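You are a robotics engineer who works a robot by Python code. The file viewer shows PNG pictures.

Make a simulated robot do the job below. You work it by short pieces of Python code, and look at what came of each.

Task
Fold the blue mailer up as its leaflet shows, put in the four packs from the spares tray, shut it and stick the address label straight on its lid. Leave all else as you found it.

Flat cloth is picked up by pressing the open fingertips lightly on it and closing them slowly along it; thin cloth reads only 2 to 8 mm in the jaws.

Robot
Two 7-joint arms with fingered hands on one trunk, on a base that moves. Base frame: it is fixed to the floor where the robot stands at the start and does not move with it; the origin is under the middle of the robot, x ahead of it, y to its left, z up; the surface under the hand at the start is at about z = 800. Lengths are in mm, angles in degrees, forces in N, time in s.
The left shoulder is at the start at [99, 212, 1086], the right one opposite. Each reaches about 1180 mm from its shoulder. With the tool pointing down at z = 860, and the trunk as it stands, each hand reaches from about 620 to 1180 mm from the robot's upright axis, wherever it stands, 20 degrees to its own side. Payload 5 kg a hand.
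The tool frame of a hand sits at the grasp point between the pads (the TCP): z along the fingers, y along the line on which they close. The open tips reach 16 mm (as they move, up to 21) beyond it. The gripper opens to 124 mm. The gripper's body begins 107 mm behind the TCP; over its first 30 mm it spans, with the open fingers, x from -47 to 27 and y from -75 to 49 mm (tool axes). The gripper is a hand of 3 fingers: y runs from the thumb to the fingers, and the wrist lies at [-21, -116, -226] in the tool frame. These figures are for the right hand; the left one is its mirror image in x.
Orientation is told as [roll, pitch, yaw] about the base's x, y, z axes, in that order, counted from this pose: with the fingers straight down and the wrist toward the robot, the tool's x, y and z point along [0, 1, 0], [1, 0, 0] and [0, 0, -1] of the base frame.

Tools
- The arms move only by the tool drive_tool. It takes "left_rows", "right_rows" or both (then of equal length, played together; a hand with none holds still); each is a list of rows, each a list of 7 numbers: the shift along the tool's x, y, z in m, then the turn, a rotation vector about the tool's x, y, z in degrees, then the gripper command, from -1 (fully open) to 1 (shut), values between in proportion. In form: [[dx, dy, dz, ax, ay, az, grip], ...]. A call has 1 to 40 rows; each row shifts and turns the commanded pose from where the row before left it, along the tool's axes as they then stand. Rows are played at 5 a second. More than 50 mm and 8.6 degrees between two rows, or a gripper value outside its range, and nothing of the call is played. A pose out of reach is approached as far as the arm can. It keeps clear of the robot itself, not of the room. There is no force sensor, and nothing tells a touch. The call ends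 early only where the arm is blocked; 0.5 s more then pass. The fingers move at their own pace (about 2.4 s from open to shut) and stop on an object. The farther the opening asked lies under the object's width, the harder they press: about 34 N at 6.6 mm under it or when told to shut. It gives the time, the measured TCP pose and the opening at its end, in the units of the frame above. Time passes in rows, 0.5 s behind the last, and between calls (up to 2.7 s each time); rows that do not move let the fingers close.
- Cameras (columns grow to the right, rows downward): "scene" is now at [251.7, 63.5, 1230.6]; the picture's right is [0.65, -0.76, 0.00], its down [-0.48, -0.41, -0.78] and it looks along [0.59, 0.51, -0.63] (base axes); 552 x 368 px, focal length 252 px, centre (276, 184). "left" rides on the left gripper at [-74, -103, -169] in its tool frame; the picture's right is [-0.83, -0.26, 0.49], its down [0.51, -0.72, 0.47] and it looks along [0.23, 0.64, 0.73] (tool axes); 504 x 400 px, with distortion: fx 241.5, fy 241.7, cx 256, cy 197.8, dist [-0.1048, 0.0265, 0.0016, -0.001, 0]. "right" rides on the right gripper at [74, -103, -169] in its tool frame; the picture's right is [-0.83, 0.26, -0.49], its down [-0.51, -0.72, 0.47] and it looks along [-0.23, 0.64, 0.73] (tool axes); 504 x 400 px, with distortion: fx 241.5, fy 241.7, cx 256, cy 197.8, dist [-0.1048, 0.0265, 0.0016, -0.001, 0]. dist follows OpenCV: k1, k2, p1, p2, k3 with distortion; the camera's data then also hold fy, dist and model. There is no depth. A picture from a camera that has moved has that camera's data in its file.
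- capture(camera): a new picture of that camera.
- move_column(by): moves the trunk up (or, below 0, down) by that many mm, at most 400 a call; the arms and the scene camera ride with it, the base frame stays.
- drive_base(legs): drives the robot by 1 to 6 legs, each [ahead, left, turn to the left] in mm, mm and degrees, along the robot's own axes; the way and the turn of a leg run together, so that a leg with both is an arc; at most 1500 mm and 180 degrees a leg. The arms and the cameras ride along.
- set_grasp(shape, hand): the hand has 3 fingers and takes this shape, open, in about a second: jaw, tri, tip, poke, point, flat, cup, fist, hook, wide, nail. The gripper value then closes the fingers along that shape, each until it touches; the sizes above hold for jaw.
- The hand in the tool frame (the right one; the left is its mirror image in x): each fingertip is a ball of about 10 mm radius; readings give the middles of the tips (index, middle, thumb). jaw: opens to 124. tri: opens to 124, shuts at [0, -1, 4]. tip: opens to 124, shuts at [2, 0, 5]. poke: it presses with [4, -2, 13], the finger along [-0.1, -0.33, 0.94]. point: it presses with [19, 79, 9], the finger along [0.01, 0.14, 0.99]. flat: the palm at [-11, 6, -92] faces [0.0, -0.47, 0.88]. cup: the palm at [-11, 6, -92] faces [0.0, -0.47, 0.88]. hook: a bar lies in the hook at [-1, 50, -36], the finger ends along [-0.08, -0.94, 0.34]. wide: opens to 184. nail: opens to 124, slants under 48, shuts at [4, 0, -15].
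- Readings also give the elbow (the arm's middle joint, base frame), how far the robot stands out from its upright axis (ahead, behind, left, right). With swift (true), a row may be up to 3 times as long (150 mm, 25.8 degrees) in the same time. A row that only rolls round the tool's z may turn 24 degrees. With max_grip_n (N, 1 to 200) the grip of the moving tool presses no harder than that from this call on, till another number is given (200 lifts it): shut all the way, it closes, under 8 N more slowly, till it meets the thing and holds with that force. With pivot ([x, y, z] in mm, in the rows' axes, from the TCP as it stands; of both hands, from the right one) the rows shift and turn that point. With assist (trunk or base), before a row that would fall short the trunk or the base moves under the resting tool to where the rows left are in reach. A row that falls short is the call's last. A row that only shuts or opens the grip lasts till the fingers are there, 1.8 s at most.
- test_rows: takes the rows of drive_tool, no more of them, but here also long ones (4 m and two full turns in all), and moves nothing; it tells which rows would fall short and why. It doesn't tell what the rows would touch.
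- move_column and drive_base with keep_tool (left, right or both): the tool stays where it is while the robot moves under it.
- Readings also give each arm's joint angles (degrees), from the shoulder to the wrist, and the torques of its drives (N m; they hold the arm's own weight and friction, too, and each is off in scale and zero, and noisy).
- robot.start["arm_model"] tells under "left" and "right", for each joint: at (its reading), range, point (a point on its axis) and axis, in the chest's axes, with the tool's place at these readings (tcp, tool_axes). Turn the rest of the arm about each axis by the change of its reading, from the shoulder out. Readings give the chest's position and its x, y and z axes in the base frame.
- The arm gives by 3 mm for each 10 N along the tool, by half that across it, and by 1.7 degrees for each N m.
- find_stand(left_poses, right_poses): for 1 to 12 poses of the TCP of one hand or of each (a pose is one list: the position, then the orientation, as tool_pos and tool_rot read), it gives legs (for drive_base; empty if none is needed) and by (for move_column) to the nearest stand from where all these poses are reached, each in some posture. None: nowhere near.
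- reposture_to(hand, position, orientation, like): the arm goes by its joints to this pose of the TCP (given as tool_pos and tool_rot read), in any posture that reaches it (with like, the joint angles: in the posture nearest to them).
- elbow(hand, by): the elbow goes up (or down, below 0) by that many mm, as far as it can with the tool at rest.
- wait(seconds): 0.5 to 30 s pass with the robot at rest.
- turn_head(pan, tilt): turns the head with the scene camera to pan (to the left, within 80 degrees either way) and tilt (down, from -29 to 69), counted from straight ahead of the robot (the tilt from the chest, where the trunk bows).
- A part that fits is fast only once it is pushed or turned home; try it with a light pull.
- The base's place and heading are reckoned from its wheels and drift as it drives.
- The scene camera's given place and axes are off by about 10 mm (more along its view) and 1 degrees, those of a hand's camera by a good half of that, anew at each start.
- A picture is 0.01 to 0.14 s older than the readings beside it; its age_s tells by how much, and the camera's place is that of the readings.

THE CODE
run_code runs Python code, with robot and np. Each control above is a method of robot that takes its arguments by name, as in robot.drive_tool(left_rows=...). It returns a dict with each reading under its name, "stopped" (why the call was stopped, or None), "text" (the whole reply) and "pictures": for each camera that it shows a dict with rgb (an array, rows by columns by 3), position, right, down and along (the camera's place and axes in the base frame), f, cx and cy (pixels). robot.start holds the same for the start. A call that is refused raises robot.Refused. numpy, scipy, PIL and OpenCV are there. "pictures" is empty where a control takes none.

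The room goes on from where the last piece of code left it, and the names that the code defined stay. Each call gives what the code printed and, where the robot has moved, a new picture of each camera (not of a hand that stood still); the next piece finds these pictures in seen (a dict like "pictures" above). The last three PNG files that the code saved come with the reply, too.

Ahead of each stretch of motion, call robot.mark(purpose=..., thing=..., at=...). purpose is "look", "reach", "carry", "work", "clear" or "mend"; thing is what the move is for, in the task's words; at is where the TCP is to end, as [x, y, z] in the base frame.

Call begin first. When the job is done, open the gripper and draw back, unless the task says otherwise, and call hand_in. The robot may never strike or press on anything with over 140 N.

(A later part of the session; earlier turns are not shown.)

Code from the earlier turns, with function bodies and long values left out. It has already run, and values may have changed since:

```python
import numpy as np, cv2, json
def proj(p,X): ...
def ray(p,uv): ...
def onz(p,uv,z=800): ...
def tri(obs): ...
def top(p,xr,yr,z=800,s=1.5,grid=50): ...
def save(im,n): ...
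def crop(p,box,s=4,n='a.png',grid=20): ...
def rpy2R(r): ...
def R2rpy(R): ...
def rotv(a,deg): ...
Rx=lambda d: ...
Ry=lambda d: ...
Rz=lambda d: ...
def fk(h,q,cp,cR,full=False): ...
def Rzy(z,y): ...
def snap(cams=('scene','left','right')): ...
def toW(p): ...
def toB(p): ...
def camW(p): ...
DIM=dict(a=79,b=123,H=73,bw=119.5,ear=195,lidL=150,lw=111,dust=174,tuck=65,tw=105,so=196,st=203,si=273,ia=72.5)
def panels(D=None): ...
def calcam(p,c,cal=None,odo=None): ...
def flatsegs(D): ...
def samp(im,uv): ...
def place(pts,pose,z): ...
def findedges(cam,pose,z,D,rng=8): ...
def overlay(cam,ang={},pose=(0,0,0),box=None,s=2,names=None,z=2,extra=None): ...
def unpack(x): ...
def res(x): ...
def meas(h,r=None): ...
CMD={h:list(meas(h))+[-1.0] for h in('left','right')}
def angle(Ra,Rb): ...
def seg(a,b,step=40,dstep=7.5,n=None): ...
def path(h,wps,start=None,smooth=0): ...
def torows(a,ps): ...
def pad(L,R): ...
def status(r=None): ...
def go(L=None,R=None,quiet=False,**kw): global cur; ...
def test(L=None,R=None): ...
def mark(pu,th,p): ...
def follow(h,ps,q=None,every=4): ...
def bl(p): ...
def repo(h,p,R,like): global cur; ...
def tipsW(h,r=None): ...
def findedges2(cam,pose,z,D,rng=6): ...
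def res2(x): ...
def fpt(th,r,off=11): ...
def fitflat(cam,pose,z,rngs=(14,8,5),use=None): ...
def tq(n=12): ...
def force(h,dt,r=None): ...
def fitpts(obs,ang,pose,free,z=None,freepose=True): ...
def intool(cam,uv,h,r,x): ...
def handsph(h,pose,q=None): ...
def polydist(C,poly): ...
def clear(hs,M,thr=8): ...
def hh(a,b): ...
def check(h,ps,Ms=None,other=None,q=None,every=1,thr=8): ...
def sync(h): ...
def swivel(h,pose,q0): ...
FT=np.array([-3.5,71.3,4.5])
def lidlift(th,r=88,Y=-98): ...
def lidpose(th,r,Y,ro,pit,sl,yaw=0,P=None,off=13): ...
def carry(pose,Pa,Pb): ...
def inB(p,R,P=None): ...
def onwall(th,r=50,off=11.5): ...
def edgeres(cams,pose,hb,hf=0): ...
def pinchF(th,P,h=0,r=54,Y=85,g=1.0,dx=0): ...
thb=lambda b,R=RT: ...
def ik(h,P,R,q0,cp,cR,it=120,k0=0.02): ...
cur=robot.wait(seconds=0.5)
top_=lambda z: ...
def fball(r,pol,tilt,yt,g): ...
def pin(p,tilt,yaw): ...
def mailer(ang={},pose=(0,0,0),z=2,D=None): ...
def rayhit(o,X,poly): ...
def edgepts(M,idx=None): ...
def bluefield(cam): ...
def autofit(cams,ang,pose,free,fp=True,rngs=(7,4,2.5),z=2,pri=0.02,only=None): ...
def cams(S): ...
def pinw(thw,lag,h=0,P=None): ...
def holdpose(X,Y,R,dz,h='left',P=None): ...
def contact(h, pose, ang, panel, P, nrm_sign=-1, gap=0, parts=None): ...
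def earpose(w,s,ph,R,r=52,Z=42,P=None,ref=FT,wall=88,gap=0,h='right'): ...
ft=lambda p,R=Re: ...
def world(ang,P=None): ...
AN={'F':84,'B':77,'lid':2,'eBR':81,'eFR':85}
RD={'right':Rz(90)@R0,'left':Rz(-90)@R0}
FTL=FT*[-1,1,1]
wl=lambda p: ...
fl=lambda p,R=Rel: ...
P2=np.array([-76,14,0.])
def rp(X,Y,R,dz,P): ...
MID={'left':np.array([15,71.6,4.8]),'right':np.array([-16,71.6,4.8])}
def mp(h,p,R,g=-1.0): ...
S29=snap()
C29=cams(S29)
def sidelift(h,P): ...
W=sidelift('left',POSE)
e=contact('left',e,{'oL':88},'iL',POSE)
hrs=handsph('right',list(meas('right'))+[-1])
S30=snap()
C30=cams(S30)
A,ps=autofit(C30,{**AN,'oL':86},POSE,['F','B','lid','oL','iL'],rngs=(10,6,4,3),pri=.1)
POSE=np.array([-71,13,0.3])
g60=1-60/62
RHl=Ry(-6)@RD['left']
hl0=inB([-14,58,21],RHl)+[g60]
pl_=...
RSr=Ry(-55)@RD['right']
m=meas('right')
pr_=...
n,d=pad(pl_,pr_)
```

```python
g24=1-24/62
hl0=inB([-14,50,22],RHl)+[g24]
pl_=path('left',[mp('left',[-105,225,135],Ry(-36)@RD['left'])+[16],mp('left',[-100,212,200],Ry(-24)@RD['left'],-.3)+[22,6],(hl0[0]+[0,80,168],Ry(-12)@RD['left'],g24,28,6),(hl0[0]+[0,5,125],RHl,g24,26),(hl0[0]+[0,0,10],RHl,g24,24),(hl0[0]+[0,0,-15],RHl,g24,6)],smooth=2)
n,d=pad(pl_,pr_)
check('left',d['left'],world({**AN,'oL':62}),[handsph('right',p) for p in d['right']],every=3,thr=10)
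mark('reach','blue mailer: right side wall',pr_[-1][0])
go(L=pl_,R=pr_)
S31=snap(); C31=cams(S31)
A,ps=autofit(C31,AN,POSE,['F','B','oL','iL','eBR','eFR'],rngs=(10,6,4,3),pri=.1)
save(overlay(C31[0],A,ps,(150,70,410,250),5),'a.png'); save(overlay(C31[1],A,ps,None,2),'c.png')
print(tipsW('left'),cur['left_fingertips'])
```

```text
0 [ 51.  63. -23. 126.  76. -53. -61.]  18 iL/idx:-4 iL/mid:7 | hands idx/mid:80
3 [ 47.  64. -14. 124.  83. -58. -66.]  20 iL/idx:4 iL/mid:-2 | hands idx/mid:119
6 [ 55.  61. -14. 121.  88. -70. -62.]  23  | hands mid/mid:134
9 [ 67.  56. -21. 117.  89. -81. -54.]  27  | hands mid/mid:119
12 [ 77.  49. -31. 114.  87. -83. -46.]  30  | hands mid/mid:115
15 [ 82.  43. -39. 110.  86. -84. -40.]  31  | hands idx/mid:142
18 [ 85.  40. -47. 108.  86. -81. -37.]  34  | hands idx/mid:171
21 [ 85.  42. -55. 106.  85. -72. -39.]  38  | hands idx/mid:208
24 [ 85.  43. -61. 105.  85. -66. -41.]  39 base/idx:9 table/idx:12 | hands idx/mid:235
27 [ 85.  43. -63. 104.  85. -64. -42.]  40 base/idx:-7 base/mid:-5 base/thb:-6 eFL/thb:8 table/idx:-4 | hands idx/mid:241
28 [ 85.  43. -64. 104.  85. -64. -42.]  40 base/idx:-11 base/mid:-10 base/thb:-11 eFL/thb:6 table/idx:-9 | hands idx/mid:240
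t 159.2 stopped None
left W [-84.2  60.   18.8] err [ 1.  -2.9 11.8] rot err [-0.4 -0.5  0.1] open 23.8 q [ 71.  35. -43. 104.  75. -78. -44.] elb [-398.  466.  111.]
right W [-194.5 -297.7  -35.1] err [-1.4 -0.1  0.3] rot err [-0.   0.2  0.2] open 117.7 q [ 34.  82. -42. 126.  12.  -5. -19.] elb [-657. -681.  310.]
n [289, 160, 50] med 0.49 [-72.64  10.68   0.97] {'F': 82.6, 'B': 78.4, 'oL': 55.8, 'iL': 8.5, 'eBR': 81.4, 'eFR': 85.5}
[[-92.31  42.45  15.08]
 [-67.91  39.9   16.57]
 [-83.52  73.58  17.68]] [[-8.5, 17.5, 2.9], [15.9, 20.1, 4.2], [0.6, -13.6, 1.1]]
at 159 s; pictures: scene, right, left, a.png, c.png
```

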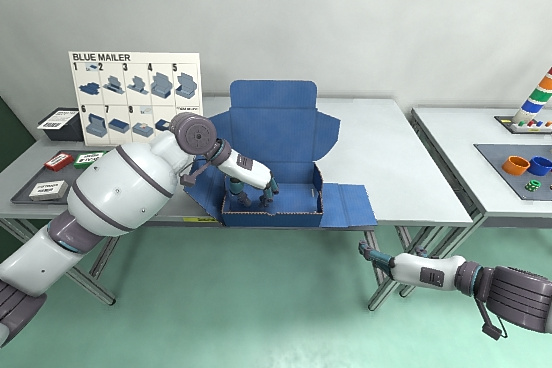

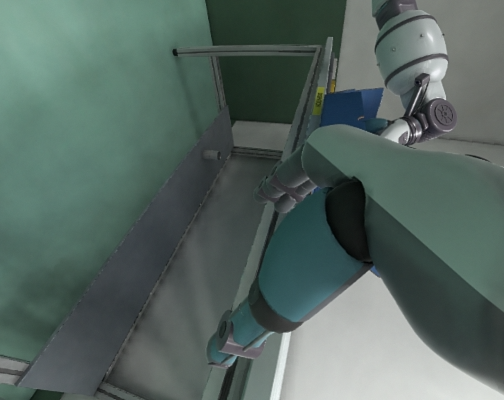

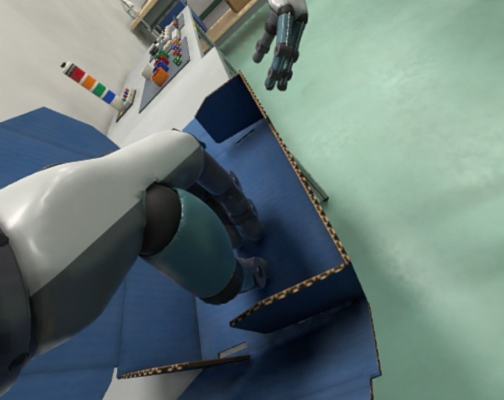

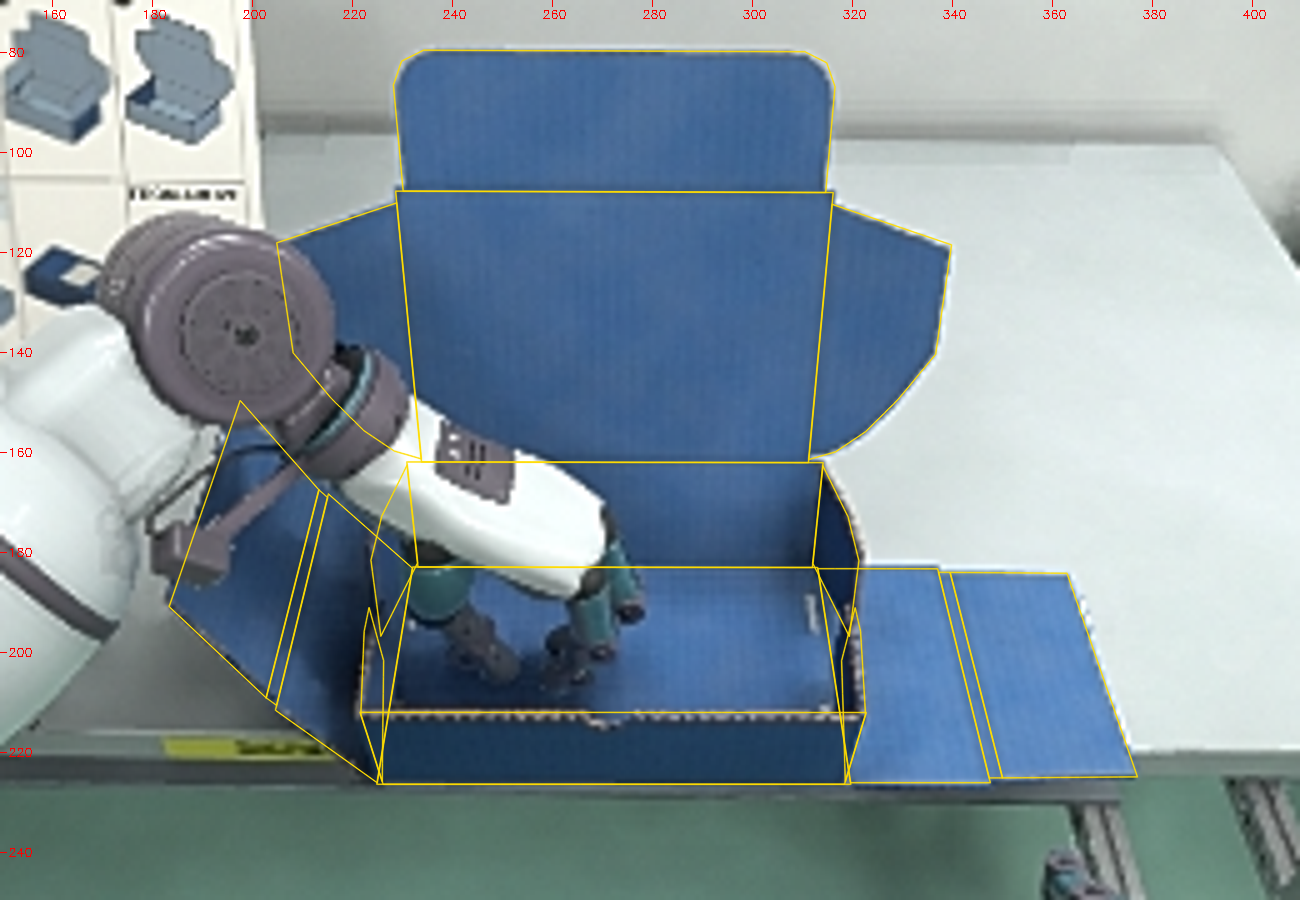

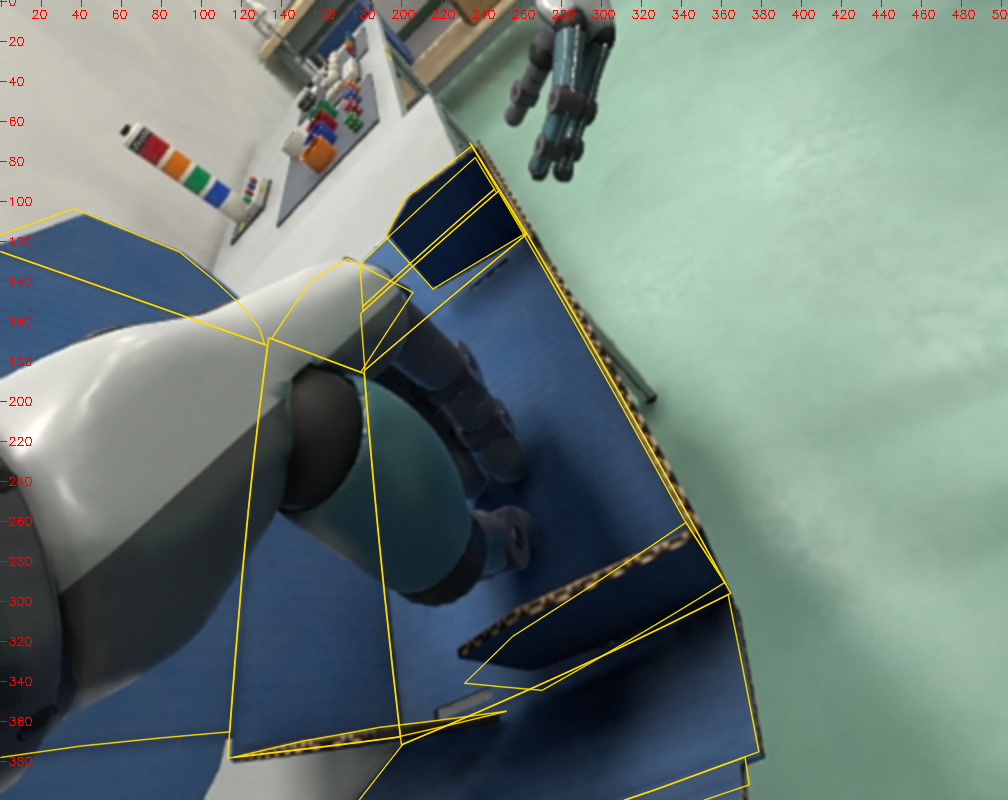

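```python
import inspect
S32=snap()
status()
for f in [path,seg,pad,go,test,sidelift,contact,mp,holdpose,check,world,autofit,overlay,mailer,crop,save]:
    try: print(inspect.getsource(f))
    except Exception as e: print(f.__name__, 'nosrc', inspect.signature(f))
print(POSE,AN,DIM)
from PIL import Image
for k in ['scene','left','right']:
    Image.fromarray(S32[k]['rgb']).resize((S32[k]['rgb'].shape[1]*2,S32[k]['rgb'].shape[0]*2),Image.LANCZOS).save(f'/tmp/{k}.png')
```

```text
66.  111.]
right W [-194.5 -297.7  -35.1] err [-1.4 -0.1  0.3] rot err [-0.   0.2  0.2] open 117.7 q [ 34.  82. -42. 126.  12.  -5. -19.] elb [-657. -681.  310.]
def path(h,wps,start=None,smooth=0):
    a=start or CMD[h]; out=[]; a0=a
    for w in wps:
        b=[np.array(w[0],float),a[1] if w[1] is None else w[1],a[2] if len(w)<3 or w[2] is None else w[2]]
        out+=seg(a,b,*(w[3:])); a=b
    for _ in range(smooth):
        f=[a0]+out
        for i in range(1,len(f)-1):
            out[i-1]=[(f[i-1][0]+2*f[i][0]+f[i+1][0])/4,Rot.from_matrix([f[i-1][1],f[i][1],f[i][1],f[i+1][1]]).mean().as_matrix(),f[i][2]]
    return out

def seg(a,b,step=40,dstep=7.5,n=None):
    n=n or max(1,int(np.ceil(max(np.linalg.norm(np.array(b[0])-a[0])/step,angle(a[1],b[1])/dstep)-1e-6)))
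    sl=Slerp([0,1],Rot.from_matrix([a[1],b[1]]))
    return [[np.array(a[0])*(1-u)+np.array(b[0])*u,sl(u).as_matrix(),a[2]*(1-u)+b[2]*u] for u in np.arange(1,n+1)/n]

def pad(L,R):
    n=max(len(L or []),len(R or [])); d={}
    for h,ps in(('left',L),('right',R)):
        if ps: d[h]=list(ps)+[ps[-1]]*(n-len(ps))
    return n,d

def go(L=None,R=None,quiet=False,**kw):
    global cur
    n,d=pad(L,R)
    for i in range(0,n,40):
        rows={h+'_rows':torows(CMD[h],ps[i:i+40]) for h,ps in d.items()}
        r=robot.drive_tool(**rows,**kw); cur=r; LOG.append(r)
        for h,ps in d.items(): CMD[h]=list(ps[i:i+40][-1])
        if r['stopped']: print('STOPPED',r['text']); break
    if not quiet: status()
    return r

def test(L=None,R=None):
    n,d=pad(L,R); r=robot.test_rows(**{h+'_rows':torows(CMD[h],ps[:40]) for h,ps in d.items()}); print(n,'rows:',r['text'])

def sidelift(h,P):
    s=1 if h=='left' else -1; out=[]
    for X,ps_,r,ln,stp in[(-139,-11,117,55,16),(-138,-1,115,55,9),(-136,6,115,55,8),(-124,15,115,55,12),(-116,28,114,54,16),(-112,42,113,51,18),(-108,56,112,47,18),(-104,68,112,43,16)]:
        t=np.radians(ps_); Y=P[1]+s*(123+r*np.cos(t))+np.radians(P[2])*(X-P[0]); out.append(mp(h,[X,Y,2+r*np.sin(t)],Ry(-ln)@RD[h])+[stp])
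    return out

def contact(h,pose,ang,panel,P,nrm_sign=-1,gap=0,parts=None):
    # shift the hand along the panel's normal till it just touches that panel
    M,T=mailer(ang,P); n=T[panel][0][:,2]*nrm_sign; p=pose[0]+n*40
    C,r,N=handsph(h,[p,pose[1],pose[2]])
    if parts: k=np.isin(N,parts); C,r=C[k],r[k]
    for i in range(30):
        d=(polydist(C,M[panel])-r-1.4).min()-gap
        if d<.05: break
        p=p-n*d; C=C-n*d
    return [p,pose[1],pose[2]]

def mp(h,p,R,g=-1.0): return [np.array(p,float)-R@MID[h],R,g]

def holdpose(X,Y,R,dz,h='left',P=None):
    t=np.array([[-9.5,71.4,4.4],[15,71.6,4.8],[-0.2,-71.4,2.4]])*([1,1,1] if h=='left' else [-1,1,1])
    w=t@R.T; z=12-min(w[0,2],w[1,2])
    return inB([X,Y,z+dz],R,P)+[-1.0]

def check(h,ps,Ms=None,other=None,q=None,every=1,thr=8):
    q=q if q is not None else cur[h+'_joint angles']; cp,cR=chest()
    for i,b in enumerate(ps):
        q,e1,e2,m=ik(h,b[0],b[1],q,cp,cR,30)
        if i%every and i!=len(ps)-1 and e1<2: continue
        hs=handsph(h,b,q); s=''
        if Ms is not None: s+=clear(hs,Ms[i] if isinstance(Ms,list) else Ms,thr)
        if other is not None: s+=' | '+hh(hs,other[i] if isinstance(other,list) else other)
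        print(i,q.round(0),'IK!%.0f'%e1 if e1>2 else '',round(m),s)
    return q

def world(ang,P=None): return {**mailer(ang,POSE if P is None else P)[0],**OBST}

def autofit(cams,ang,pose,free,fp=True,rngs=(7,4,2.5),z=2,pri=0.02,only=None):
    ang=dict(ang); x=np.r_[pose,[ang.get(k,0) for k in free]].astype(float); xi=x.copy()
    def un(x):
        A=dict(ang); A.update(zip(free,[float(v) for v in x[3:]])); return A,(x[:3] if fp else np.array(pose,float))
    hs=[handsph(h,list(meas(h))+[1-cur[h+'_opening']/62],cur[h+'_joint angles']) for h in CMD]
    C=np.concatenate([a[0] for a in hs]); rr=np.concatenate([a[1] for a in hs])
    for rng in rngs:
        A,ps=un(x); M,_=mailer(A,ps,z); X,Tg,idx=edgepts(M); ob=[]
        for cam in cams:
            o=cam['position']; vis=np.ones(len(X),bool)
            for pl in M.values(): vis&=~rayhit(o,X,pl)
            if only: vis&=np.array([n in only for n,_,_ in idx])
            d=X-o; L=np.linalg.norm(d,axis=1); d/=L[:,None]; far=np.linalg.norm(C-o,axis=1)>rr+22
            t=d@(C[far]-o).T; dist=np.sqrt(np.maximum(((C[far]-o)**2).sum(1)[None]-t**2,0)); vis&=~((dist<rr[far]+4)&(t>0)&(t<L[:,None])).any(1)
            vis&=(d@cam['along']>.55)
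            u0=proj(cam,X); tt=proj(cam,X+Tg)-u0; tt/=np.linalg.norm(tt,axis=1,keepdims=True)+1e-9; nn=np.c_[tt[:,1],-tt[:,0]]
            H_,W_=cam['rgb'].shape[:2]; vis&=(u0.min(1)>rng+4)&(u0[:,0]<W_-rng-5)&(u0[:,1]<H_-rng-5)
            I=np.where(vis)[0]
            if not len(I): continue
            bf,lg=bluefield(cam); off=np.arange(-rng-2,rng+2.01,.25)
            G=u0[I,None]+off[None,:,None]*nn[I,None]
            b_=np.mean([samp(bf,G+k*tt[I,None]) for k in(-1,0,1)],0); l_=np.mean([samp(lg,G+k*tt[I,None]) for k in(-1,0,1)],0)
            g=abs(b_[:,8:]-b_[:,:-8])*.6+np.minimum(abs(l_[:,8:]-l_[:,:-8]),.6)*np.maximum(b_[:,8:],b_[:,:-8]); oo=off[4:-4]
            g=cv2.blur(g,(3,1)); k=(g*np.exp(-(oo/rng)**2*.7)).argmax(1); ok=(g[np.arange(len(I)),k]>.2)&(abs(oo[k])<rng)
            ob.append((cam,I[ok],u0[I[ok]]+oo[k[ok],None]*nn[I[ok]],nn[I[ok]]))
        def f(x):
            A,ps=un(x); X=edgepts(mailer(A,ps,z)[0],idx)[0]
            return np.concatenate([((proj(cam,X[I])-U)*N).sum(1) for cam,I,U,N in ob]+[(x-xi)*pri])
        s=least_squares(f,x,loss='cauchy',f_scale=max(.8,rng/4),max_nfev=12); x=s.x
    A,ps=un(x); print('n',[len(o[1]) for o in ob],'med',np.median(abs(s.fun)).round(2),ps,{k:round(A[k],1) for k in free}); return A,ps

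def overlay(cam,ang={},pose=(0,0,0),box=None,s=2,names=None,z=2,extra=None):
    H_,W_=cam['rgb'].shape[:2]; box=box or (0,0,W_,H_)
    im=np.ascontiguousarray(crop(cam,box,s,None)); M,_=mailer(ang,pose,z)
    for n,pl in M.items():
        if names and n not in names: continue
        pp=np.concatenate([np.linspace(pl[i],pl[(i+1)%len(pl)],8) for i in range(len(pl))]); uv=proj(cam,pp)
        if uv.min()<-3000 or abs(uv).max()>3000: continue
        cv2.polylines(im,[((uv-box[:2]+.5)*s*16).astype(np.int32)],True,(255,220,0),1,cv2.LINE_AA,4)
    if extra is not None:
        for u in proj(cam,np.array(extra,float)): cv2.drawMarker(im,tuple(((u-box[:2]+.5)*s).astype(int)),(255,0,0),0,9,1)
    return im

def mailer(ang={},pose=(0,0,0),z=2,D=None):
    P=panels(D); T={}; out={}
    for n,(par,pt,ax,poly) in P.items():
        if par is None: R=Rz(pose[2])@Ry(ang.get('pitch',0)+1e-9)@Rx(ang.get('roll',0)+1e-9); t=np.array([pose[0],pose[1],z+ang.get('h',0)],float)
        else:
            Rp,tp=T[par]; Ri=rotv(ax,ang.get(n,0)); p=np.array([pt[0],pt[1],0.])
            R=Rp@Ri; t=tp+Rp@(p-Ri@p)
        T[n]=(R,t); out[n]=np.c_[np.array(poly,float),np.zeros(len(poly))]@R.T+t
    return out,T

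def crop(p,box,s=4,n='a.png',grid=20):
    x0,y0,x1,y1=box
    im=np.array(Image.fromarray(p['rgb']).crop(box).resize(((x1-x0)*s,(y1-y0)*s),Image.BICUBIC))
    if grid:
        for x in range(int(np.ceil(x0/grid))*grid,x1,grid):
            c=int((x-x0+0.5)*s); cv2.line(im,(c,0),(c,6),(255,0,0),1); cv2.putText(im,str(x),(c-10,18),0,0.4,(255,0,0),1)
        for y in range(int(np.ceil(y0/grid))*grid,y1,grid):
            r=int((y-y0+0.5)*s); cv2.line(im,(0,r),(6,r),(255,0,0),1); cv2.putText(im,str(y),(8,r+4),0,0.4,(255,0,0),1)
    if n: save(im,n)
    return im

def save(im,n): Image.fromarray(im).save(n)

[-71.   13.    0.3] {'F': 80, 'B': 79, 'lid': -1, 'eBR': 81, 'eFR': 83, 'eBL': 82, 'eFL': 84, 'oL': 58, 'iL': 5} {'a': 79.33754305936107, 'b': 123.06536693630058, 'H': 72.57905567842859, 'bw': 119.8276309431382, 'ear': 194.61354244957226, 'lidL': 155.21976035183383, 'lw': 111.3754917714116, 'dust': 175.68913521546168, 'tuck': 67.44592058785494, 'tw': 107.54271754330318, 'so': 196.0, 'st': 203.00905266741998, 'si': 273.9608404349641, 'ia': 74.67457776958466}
at 162 s; pictures: scene.png, left.png, right.png
```

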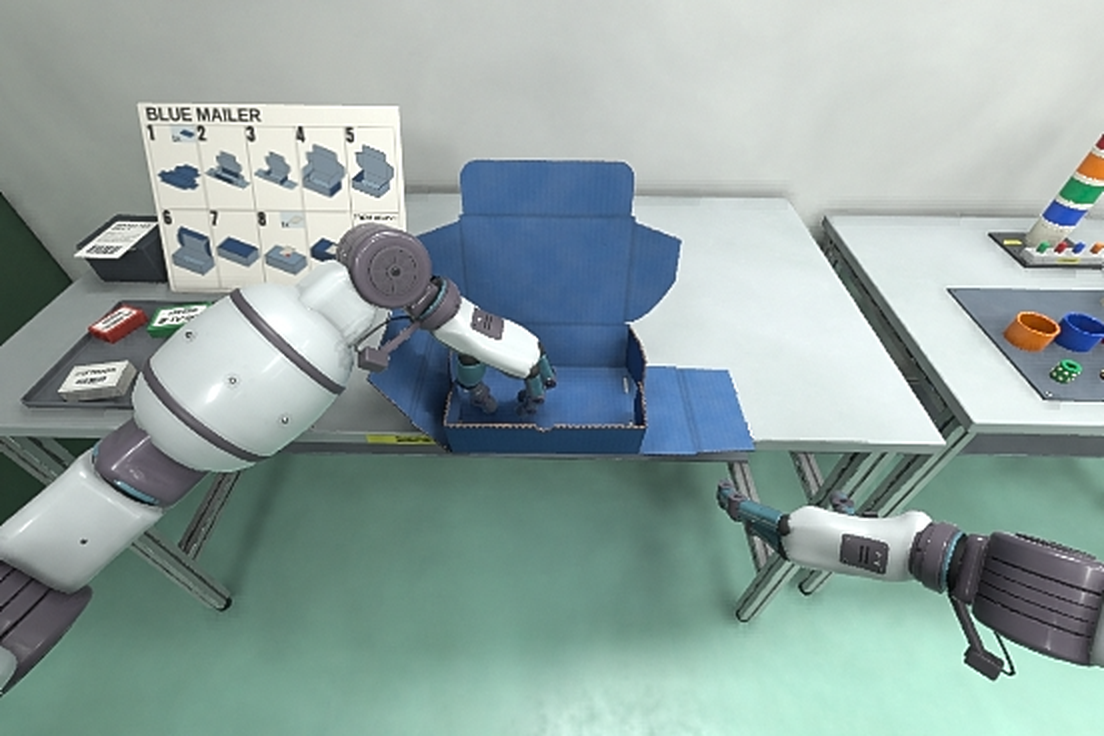

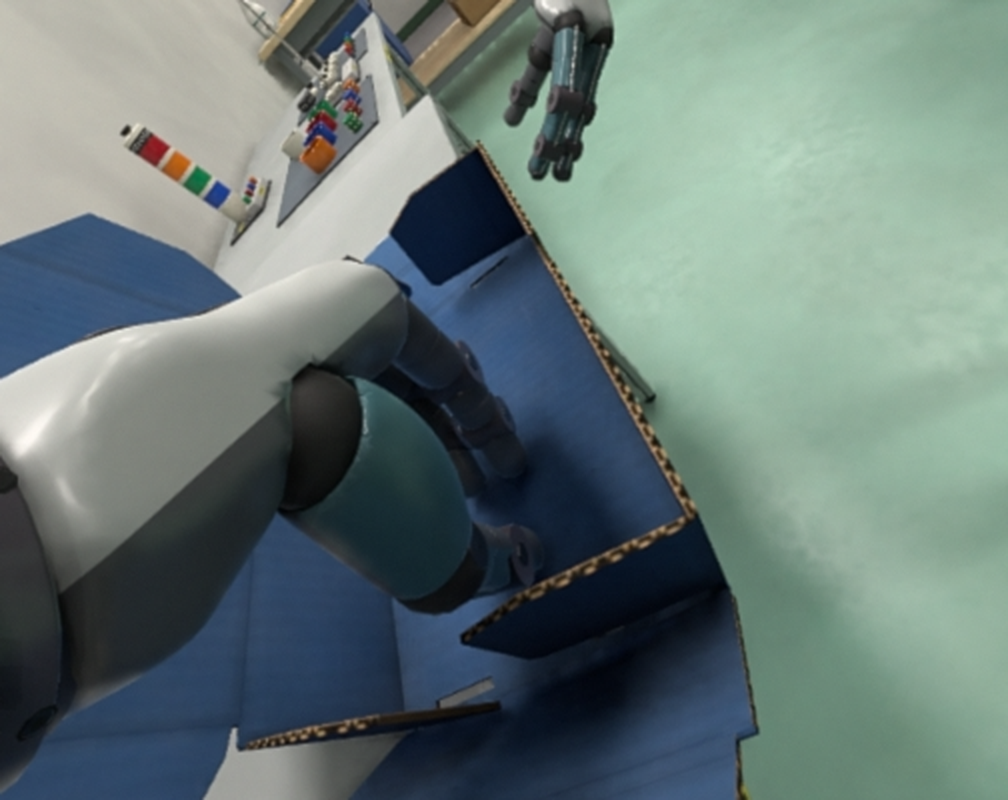

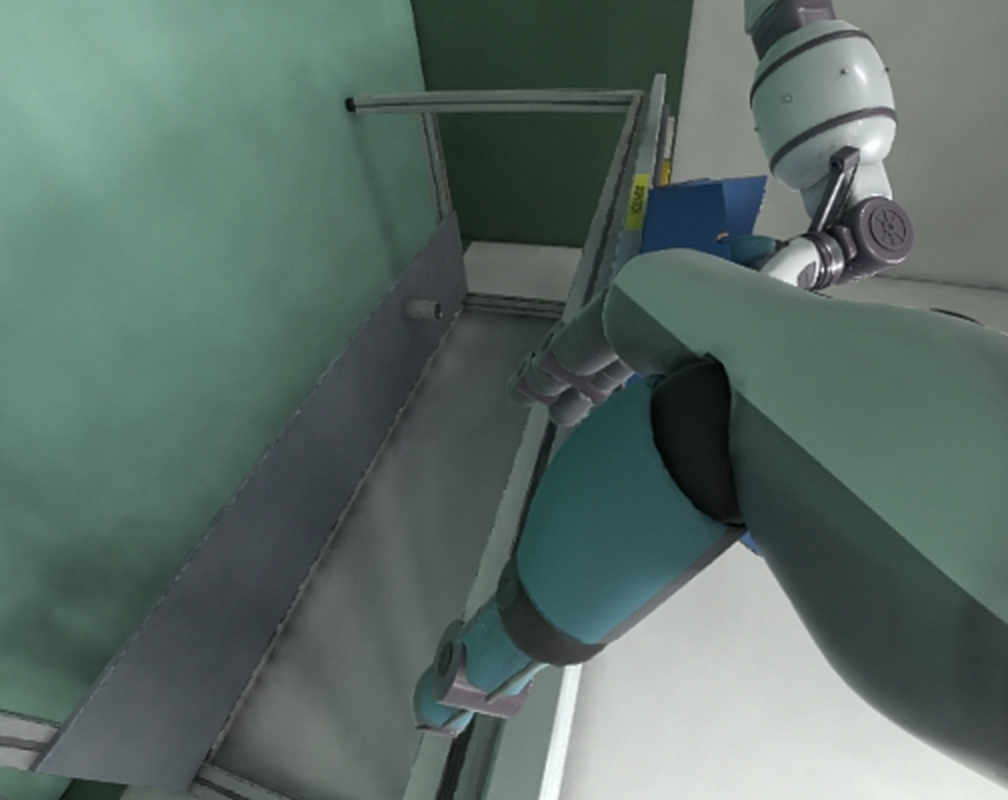

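```python
status()
C32=cams(S32)
A,ps=autofit(C32,AN,POSE,['F','B','eFR','eBR','eFL','eBL','oL','iL'])
save(overlay(C32[0],A,ps,(170,70,390,240),5),'a.png')
save(overlay(C32[1],A,ps,None,2),'b.png')
print(MID,FT,FTL,CMD)
```

```text
t 159.2 stopped None
left W [-84.2  60.   18.8] err [ 1.  -2.9 11.8] rot err [-0.4 -0.5  0.1] open 23.8 q [ 71.  35. -43. 104.  75. -78. -44.] elb [-398.  466.  111.]
right W [-194.5 -297.7  -35.1] err [-1.4 -0.1  0.3] rot err [-0.   0.2  0.2] open 117.7 q [ 34.  82. -42. 126.  12.  -5. -19.] elb [-657. -681.  310.]
n [293, 147, 48] med 0.48 [-71.57  11.52   0.85] {'F': 82.4, 'B': 79.3, 'eFR': 84.0, 'eBR': 80.2, 'eFL': 82.6, 'eBL': 80.4, 'oL': 55.8, 'iL': 8.6}
{'left': array([15. , 71.6,  4.8]), 'right': array([-16. ,  71.6,   4.8])} [-3.5 71.3  4.5] [ 3.5 71.3  4.5] {'left': [array([-85.26,  62.93,   7.  ]), array([[ 0.99,  0.  ,  0.1 ],
       [ 0.  , -1.  ,  0.  ],
       [ 0.1 ,  0.  , -0.99]]), np.float64(0.6129032258064516)], 'right': [array([-193.11, -297.6 ,  -35.35]), array([[-0.57,  0.  ,  0.82],
       [ 0.  ,  1.  ,  0.  ],
       [-0.82,  0.  , -0.57]]), np.float64(-1.0)]}
at 162 s; pictures: a.png, b.png
```

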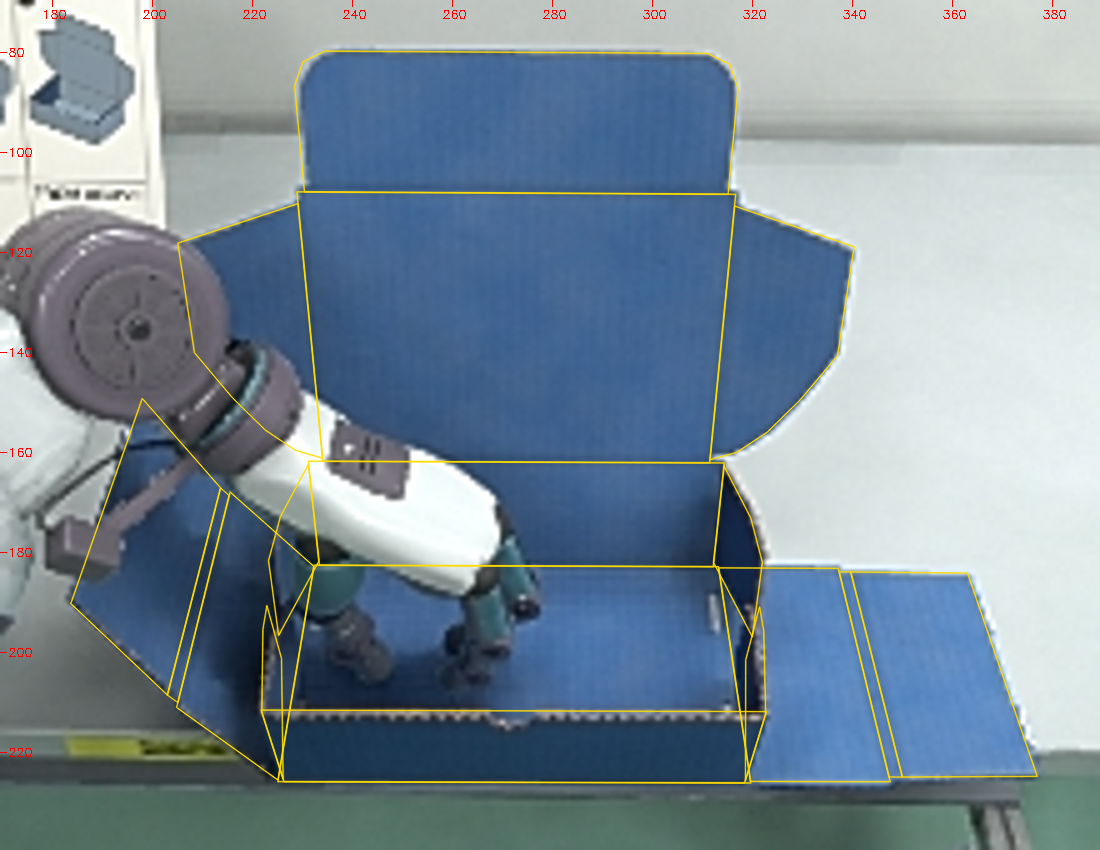

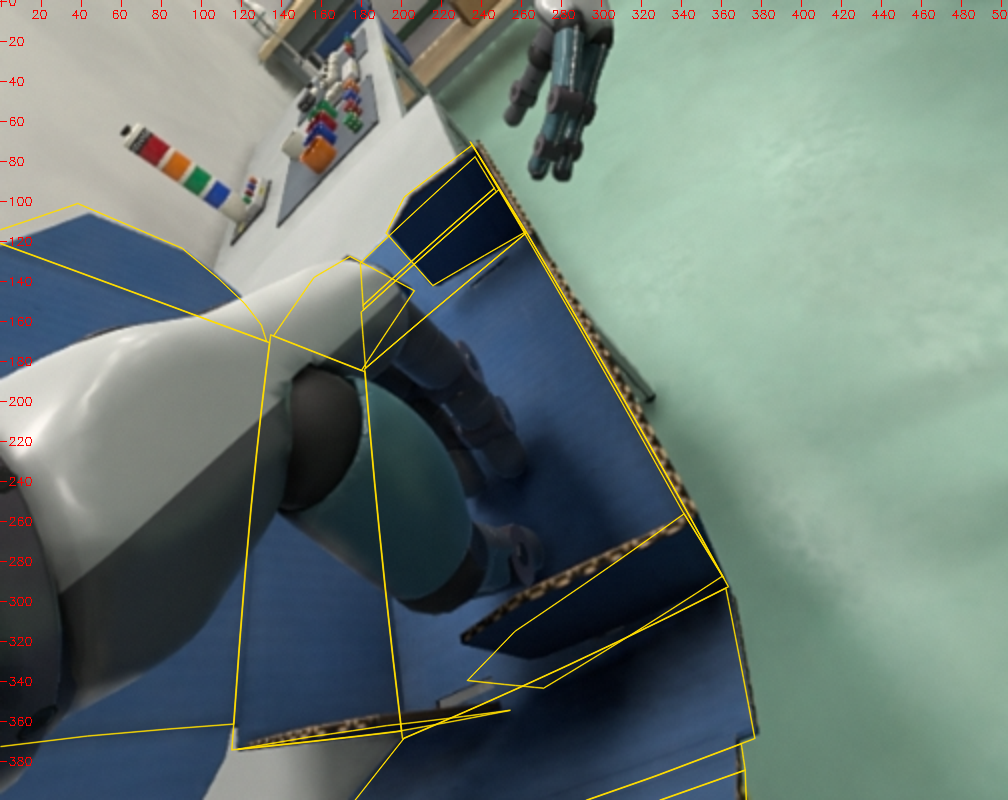

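```python
POSE=[-71.6,11.5,0.8]; AN.update(A); AN['eFL']=91
wp=sidelift('right',POSE)
end=contact('right',mp('right',[-100,POSE[1]-145,112],Ry(-40)@RD['right']),{'oR':88},'iR',POSE)
print(end[0],end[0]+end[1]@MID['right'])
PR=path('right',wp+[end+[14]],smooth=0)
print(len(PR))
oth=handsph('left',CMD['left'],cur['left_joint angles'])
for b in PR: print((b[0]+b[1]@MID['right']).round(0),end=' ')
print()
q=check('right',PR,{k:v for k,v in world(AN).items() if k not in('oR','sR','iR')},oth,every=2)
test(R=PR)
```

```text
[-115.3  -207.79  105.3 ] [ -99.96 -136.19  111.91]
20
[-166. -226.  -23.] [-153. -227.  -22.] [-139. -227.  -20.] [-139. -227.  -14.] [-138. -227.   -7.] [-138. -227.   -0.] [-137. -227.    7.] [-136. -227.   14.] [-130. -225.   23.] [-124. -223.   32.] [-120. -218.   44.] [-116. -213.   56.] [-114. -204.   67.] [-112. -196.   78.] [-110. -185.   86.] [-108. -175.   95.] [-106. -164.  100.] [-104. -154.  106.] [-102. -145.  109.] [-100. -136.  112.] 
0 [ 40.  81. -47. 125.  22.  -5. -28.]  19  | hands mid/idx:236
2 [ 48.  79. -52. 123.  44.  -6. -49.]  21  | hands mid/idx:228
4 [ 29.  75. -29. 124.  66. -12. -73.]  20  | hands mid/idx:226
6 [ 20.  70. -15. 125.  72. -20. -81.]  19  | hands mid/idx:223
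8 [ 22.  70. -15. 125.  72. -22. -80.]  19 table/mid:13 | hands mid/idx:218
10 [ 26.  69. -16. 126.  71. -25. -77.]  18 table/idx:14 | hands mid/mid:209
12 [ 32.  69. -18. 127.  69. -30. -71.]  17  | hands mid/mid:196
14 [ 40.  68. -23. 128.  69. -36. -65.]  16  | hands mid/idx:180
16 [ 50.  67. -29. 128.  70. -42. -60.]  16  | hands mid/idx:161
18 [ 57.  65. -34. 128.  70. -47. -56.]  16  | hands mid/idx:142
19 [ 60.  64. -36. 127.  71. -49. -54.]  17  | hands mid/idx:134
20 rows: every row is in reach
right fingertips at the last pose, as now bent (base frame): [[560.0, -53.0, 897.0], [576.0, -44.0, 912.0], [610.0, -184.0, 904.0]]
at 164 s; pictures: scene, left
```

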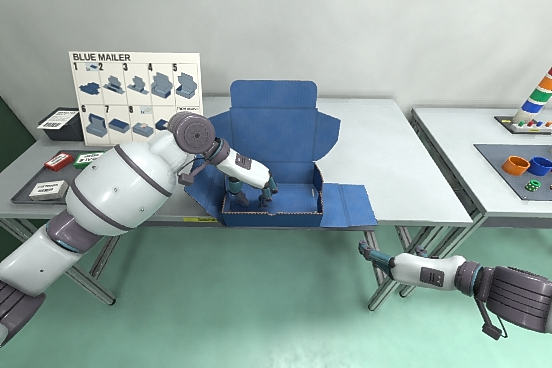

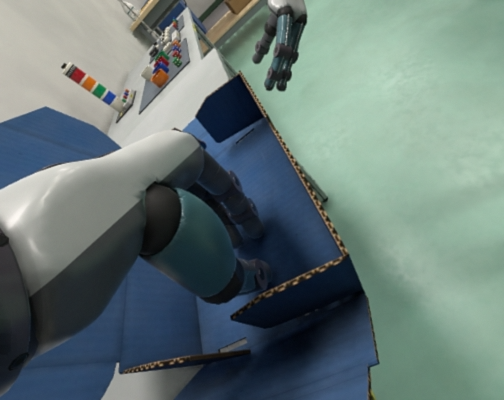

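```python
mark('work','blue mailer right side wall',end[0])
PL=path('left',[(CMD['left'][0]+[0,0,-3.5],None,None,2)])
r=go(L=PL,R=PR)
S33=snap(); C33=cams(S33)
A=dict(AN); A.update(oR=85,iR=5)
A,ps=autofit(C33,A,POSE,['F','B','eFR','eBR','oR','iR'])
save(overlay(C33[0],A,ps,(170,70,390,240),5,extra=tipsW('right')),'a.png')
save(overlay(C33[1],A,ps,None,2),'b.png')
save(overlay(C33[2],A,ps,None,2),'c.png')
```

```text
t 169.0 stopped None
left W [-81.5  63.3  20.7] err [ 3.8  0.4 17.2] rot err [-1.1 -0.8  0.3] open 26.1 q [ 71.  35. -43. 104.  76. -77. -45.] elb [-400.  466.  115.]
right W [-115.4 -207.8  106. ] err [-0.1  0.   0.7] rot err [ 0.  -0.1  0.1] open 117.8 q [ 98.  73. -82. 127.  70. -32. -46.] elb [-526. -658.  346.]
n [268, 181, 138] med 0.49 [-68.35  11.18   3.33] {'F': 83.6, 'B': 79.0, 'eFR': 73.2, 'eBR': 68.8, 'oR': 81.4, 'iR': 23.0}
at 169 s; pictures: scene, right, left, a.png, b.png, c.png
```

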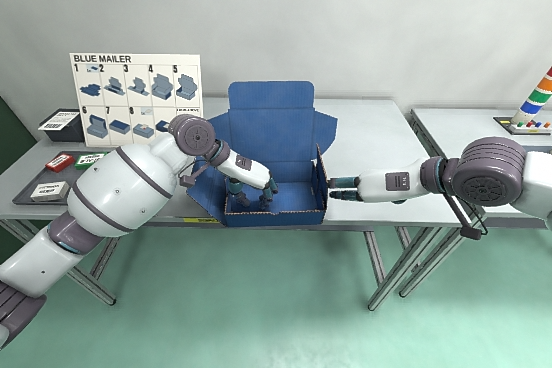

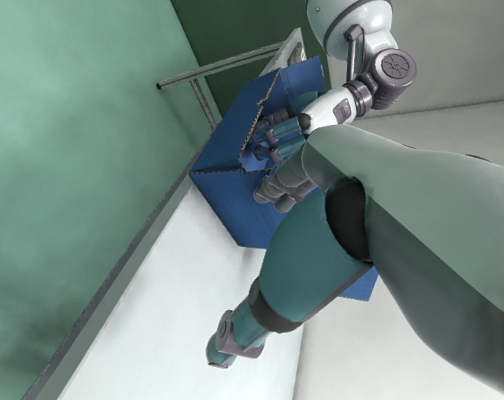

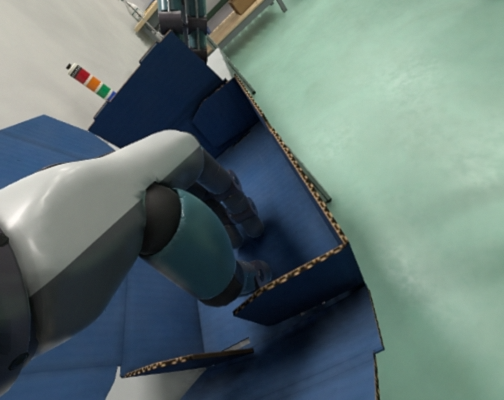

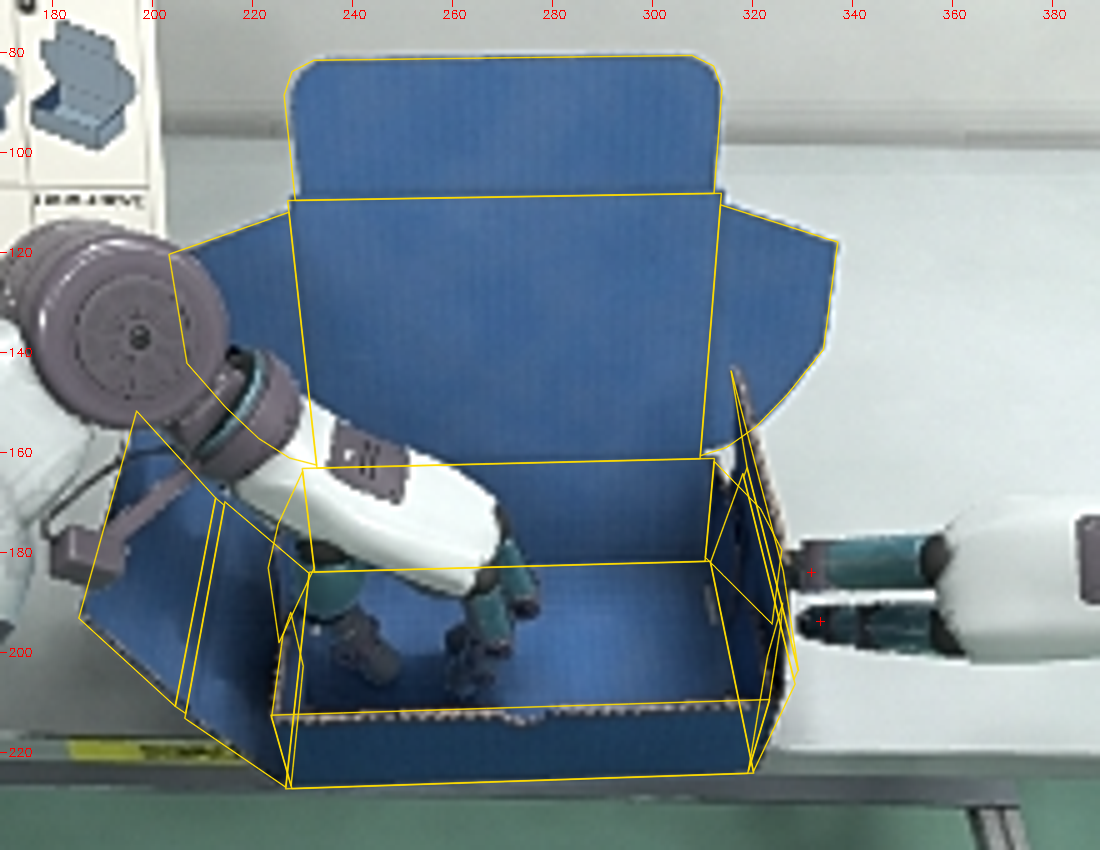

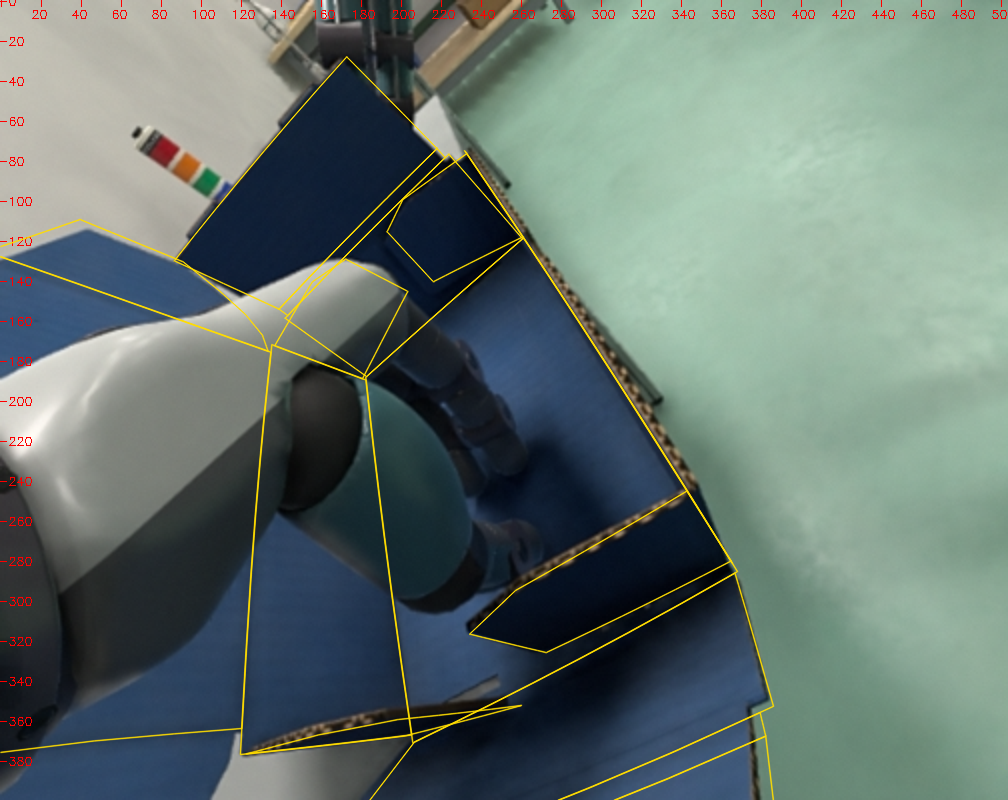

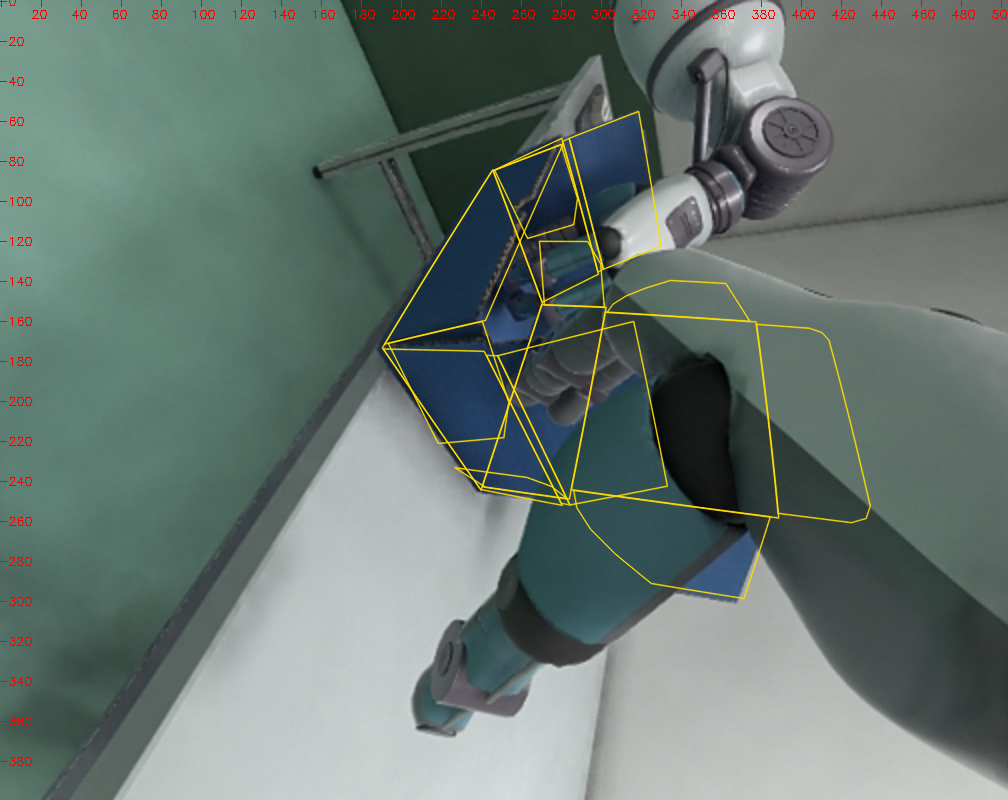

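```python
POSE=[float(v) for v in ps]; AN.update(F=83.5,B=79,oR=81.4,iR=12,sR=11,eFR=88,eBR=88)
def FTo(o,h): return np.array([3.5 if h=='left' else -3.5,np.interp(o,[0,60,124],[10,39.5,71.3]),4.8])
def rollpose(h,P,uf,zf,tilt,lean,o,Xb):
    s=1 if h=='left' else -1
    R=Rx(-s*tilt)@Ry(-lean)@RD[h]
    return inB(np.array([Xb,s*(123.1-uf),zf])-R@FTo(o,h),R,P)+[1-o/62]
def toBox(p,P=None):
    P=P or POSE; return (np.array(p)-[P[0],P[1],0])@Rz(P[2])
print(toBox(tipsW('right')),toBox(tipsW('left')))
def arc(ph,r=48):
    t=np.radians(ph); u0=7*np.sin(t/2); z0=74.6+7*np.cos(t/2)
    return u0+r*np.sin(t)-11*np.cos(t), z0+r*np.cos(t)+11*np.sin(t)
for ph in (15,30,45,60,75,90,105,120,135,150,165,180): print(ph,np.round(arc(ph)))
def rollang(h,ph,o=90):
    k='L' if h=='left' else 'R'; A=dict(AN); A.update({'o'+k:o,'s'+k:ph/2,'i'+k:ph/2}); return A
oth=handsph('left',[*meas('left'),CMD['left'][2]],cur['left_joint angles'])
W1=[];Ms=[]
for ph,tl,ln,o,Xb in [(12,6,36,114,-44),(15,12,32,104,-42),(19,18,28,94,-39),(24,23,24,84,-36),(30,28,21,74,-33),(36,32,18,64,-30),(43,34,16,54,-27),(51,34,14,54,-24),(60,32,13,54,-22),(70,28,12,54,-20),(80,24,11,54,-20),(90,20,10,54,-20)]:
    b=rollpose('right',POSE,*arc(ph,42+ph/15),tl,ln,o,Xb); W1.append(b); Ms.append(world(rollang('right',ph)))
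    C,r_,N=handsph('right',b); print(ph,toBox(b[0]).round(0),'thumb',toBox(C[N=='thb'][0]).round(0),'mid',toBox(C[N=='mid'][0]).round(0))
check('right',W1,Ms,oth)
```

```text
[[ -58.28 -146.9    96.7 ]
 [ -39.69 -144.14  111.81]
 [ -61.93 -288.72  104.14]] [[-19.88  30.46  15.48]
 [  4.77  30.33  19.2 ]
 [ -9.3   75.11  17.51]]
15 [  3. 131.]
30 [ 16. 128.]
45 [ 29. 123.]
60 [ 40. 114.]
75 [ 48. 103.]
90 [53. 91.]
105 [55. 77.]
120 [53. 64.]
135 [48. 51.]
150 [40. 40.]
165 [30. 32.]
180 [18. 27.]
12 [ -50. -190.  121.] thumb [ -48. -257.  112.] mid [ -34. -124.  133.]
15 [ -48. -182.  115.] thumb [ -46. -243.  100.] mid [ -31. -122.  132.]
19 [ -44. -173.  111.] thumb [ -43. -227.   91.] mid [ -28. -119.  131.]
24 [ -41. -162.  108.] thumb [ -40. -210.   85.] mid [ -25. -115.  130.]
30 [ -38. -151.  106.] thumb [ -37. -192.   81.] mid [ -22. -110.  129.]
36 [ -35. -141.  105.] thumb [ -34. -176.   79.] mid [ -18. -105.  127.]
43 [ -32. -130.  104.] thumb [ -31. -160.   80.] mid [-15. -99. 124.]
51 [ -29. -124.  101.] thumb [ -28. -154.   77.] mid [-12. -93. 121.]
60 [ -26. -118.   97.] thumb [ -26. -149.   74.] mid [-10. -86. 116.]
70 [ -24. -113.   93.] thumb [ -24. -145.   72.] mid [ -8. -80. 109.]
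80 [ -24. -109.   88.] thumb [ -24. -142.   70.] mid [ -8. -74. 101.]
90 [ -24. -106.   82.] thumb [ -24. -141.   66.] mid [ -8. -70.  92.]
0 [ 71.  65. -47. 123.  83. -44. -58.]  21 iR/idx:-2 iR/mid:-2 | hands mid/idx:118
1 [ 65.  62. -40. 120.  91. -46. -62.]  24 iR/idx:-3 iR/mid:1 | hands mid/idx:117
2 [ 66.  61. -42. 117. 100. -45. -67.]  27 iR/idx:-4 iR/mid:2 | hands idx/idx:113
3 [ 68.  61. -44. 113. 109. -44. -71.]  31 iR/idx:-4 iR/mid:2 | hands idx/idx:108
4 [ 70.  60. -47. 110. 118. -44. -76.]  34 iR/idx:-4 iR/mid:3 | hands idx/idx:103
5 [ 72.  59. -50. 108. 125. -44. -80.]  36 iR/idx:-4 iR/mid:2 | hands idx/idx:98
6 [ 74.  58. -53. 106. 129. -44. -81.]  35 iR/idx:-4 iR/mid:2 | hands mid/mid:91
7 [ 76.  57. -55. 104. 130. -46. -81.]  34 iR/idx:-4 iR/mid:2 | hands mid/mid:84
8 [ 77.  56. -56. 104. 127. -47. -78.]  37 iR/idx:-4 iR/mid:2 | hands mid/mid:76
9 [ 79.  54. -56. 104. 121. -49. -72.]  40 iR/idx:-4 iR/mid:2 | hands mid/mid:68
10 [ 80.  53. -57. 104. 115. -51. -67.]  40 eFR/thb:8 oR/thb:7 sR/thb:8 iR/idx:-3 iR/mid:1 | hands mid/mid:60
11 [ 81.  52. -57. 105. 110. -54. -63.]  39 eFR/thb:6 oR/thb:5 sR/thb:7 iR/idx:-3 iR/mid:1 | hands mid/mid:53
at 169 s; pictures: none, as the robot has not moved
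```

```python
def rollA(h,P,X0=-44):
    out=[]
    for du,dz,ph,tl,ln,o,Xb in [(-14,-12,10,4,37,116,-47),(-8,-6,11,9,34,107,-45),(-3,-2,13,14,31,98,-42),(0,0,17,19,28,89,-39),(0,0,23,24,24,80,-36),(0,0,30,28,21,71,-33),(0,0,36,32,18,62,-30),(0,0,43,34,16,54,-27),(0,0,51,34,14,54,-24),(0,0,60,32,13,54,-22),(0,0,70,28,12,54,-20)]:
        u,z=arc(ph,42+ph/15); out.append(rollpose(h,P,u+du,z+dz,tl,ln,o,Xb))
    return out
W1=rollA('right',POSE)
a=CMD['right']
for b in W1: print(round(np.linalg.norm(b[0]-a[0])),round(angle(a[1],b[1]),1),end=' | '); a=b
test(R=W1)
mark('work','blue mailer right inner wall',W1[-1][0])
r=go(R=W1)
S34=snap(); C34=cams(S34)
print(toBox(tipsW('right')))
A=rollang('right',70)
A,ps=autofit(C34,A,POSE,['F','B','oR','sR','iR'],pri=.05)
save(overlay(C34[0],A,ps,(190,110,390,240),5,extra=tipsW('right')),'a.png')
save(overlay(C34[1],A,ps,(60,0,360,250),3),'b.png')
save(overlay(C34[2],A,ps,(120,60,400,330),3),'c.png')
```

```text
12 6.1 | 12 5.8 | 12 5.8 | 12 5.8 | 11 6.4 | 12 5.0 | 11 5.0 | 10 2.8 | 8 2.0 | 7 2.2 | 7 4.1 | 11 rows: every row is in reach
right fingertips at the last pose, as now bent (base frame): [[548.0, 48.0, 920.0], [570.0, 57.0, 925.0], [602.0, -66.0, 858.0]]
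t 174.3 stopped None
left W [-82.4  61.5  19.7] err [ 2.8 -1.4 16.2] rot err [-0.8 -0.8  0.2] open 25.5 q [ 71.  35. -43. 104.  75. -77. -45.] elb [-402.  468.  116.]
right W [ -84.9 -102.3   94.7] err [1.3 0.8 1.7] rot err [ 0.3 -0.2 -0.4] open 54.7 q [ 92.  58. -75. 104. 133. -41. -80.] elb [-435. -591.  286.]
[[ -30.46  -74.93  107.51]
 [  -7.65  -79.26  110.54]
 [ -22.27 -144.35   73.53]]
n [214, 144, 133] med 0.42 [-68.35   8.94   3.31] {'F': 83.5, 'B': 78.7, 'oR': 93.0, 'sR': 30.3, 'iR': 39.8}
at 174 s; pictures: scene, right, a.png, b.png, c.png
```

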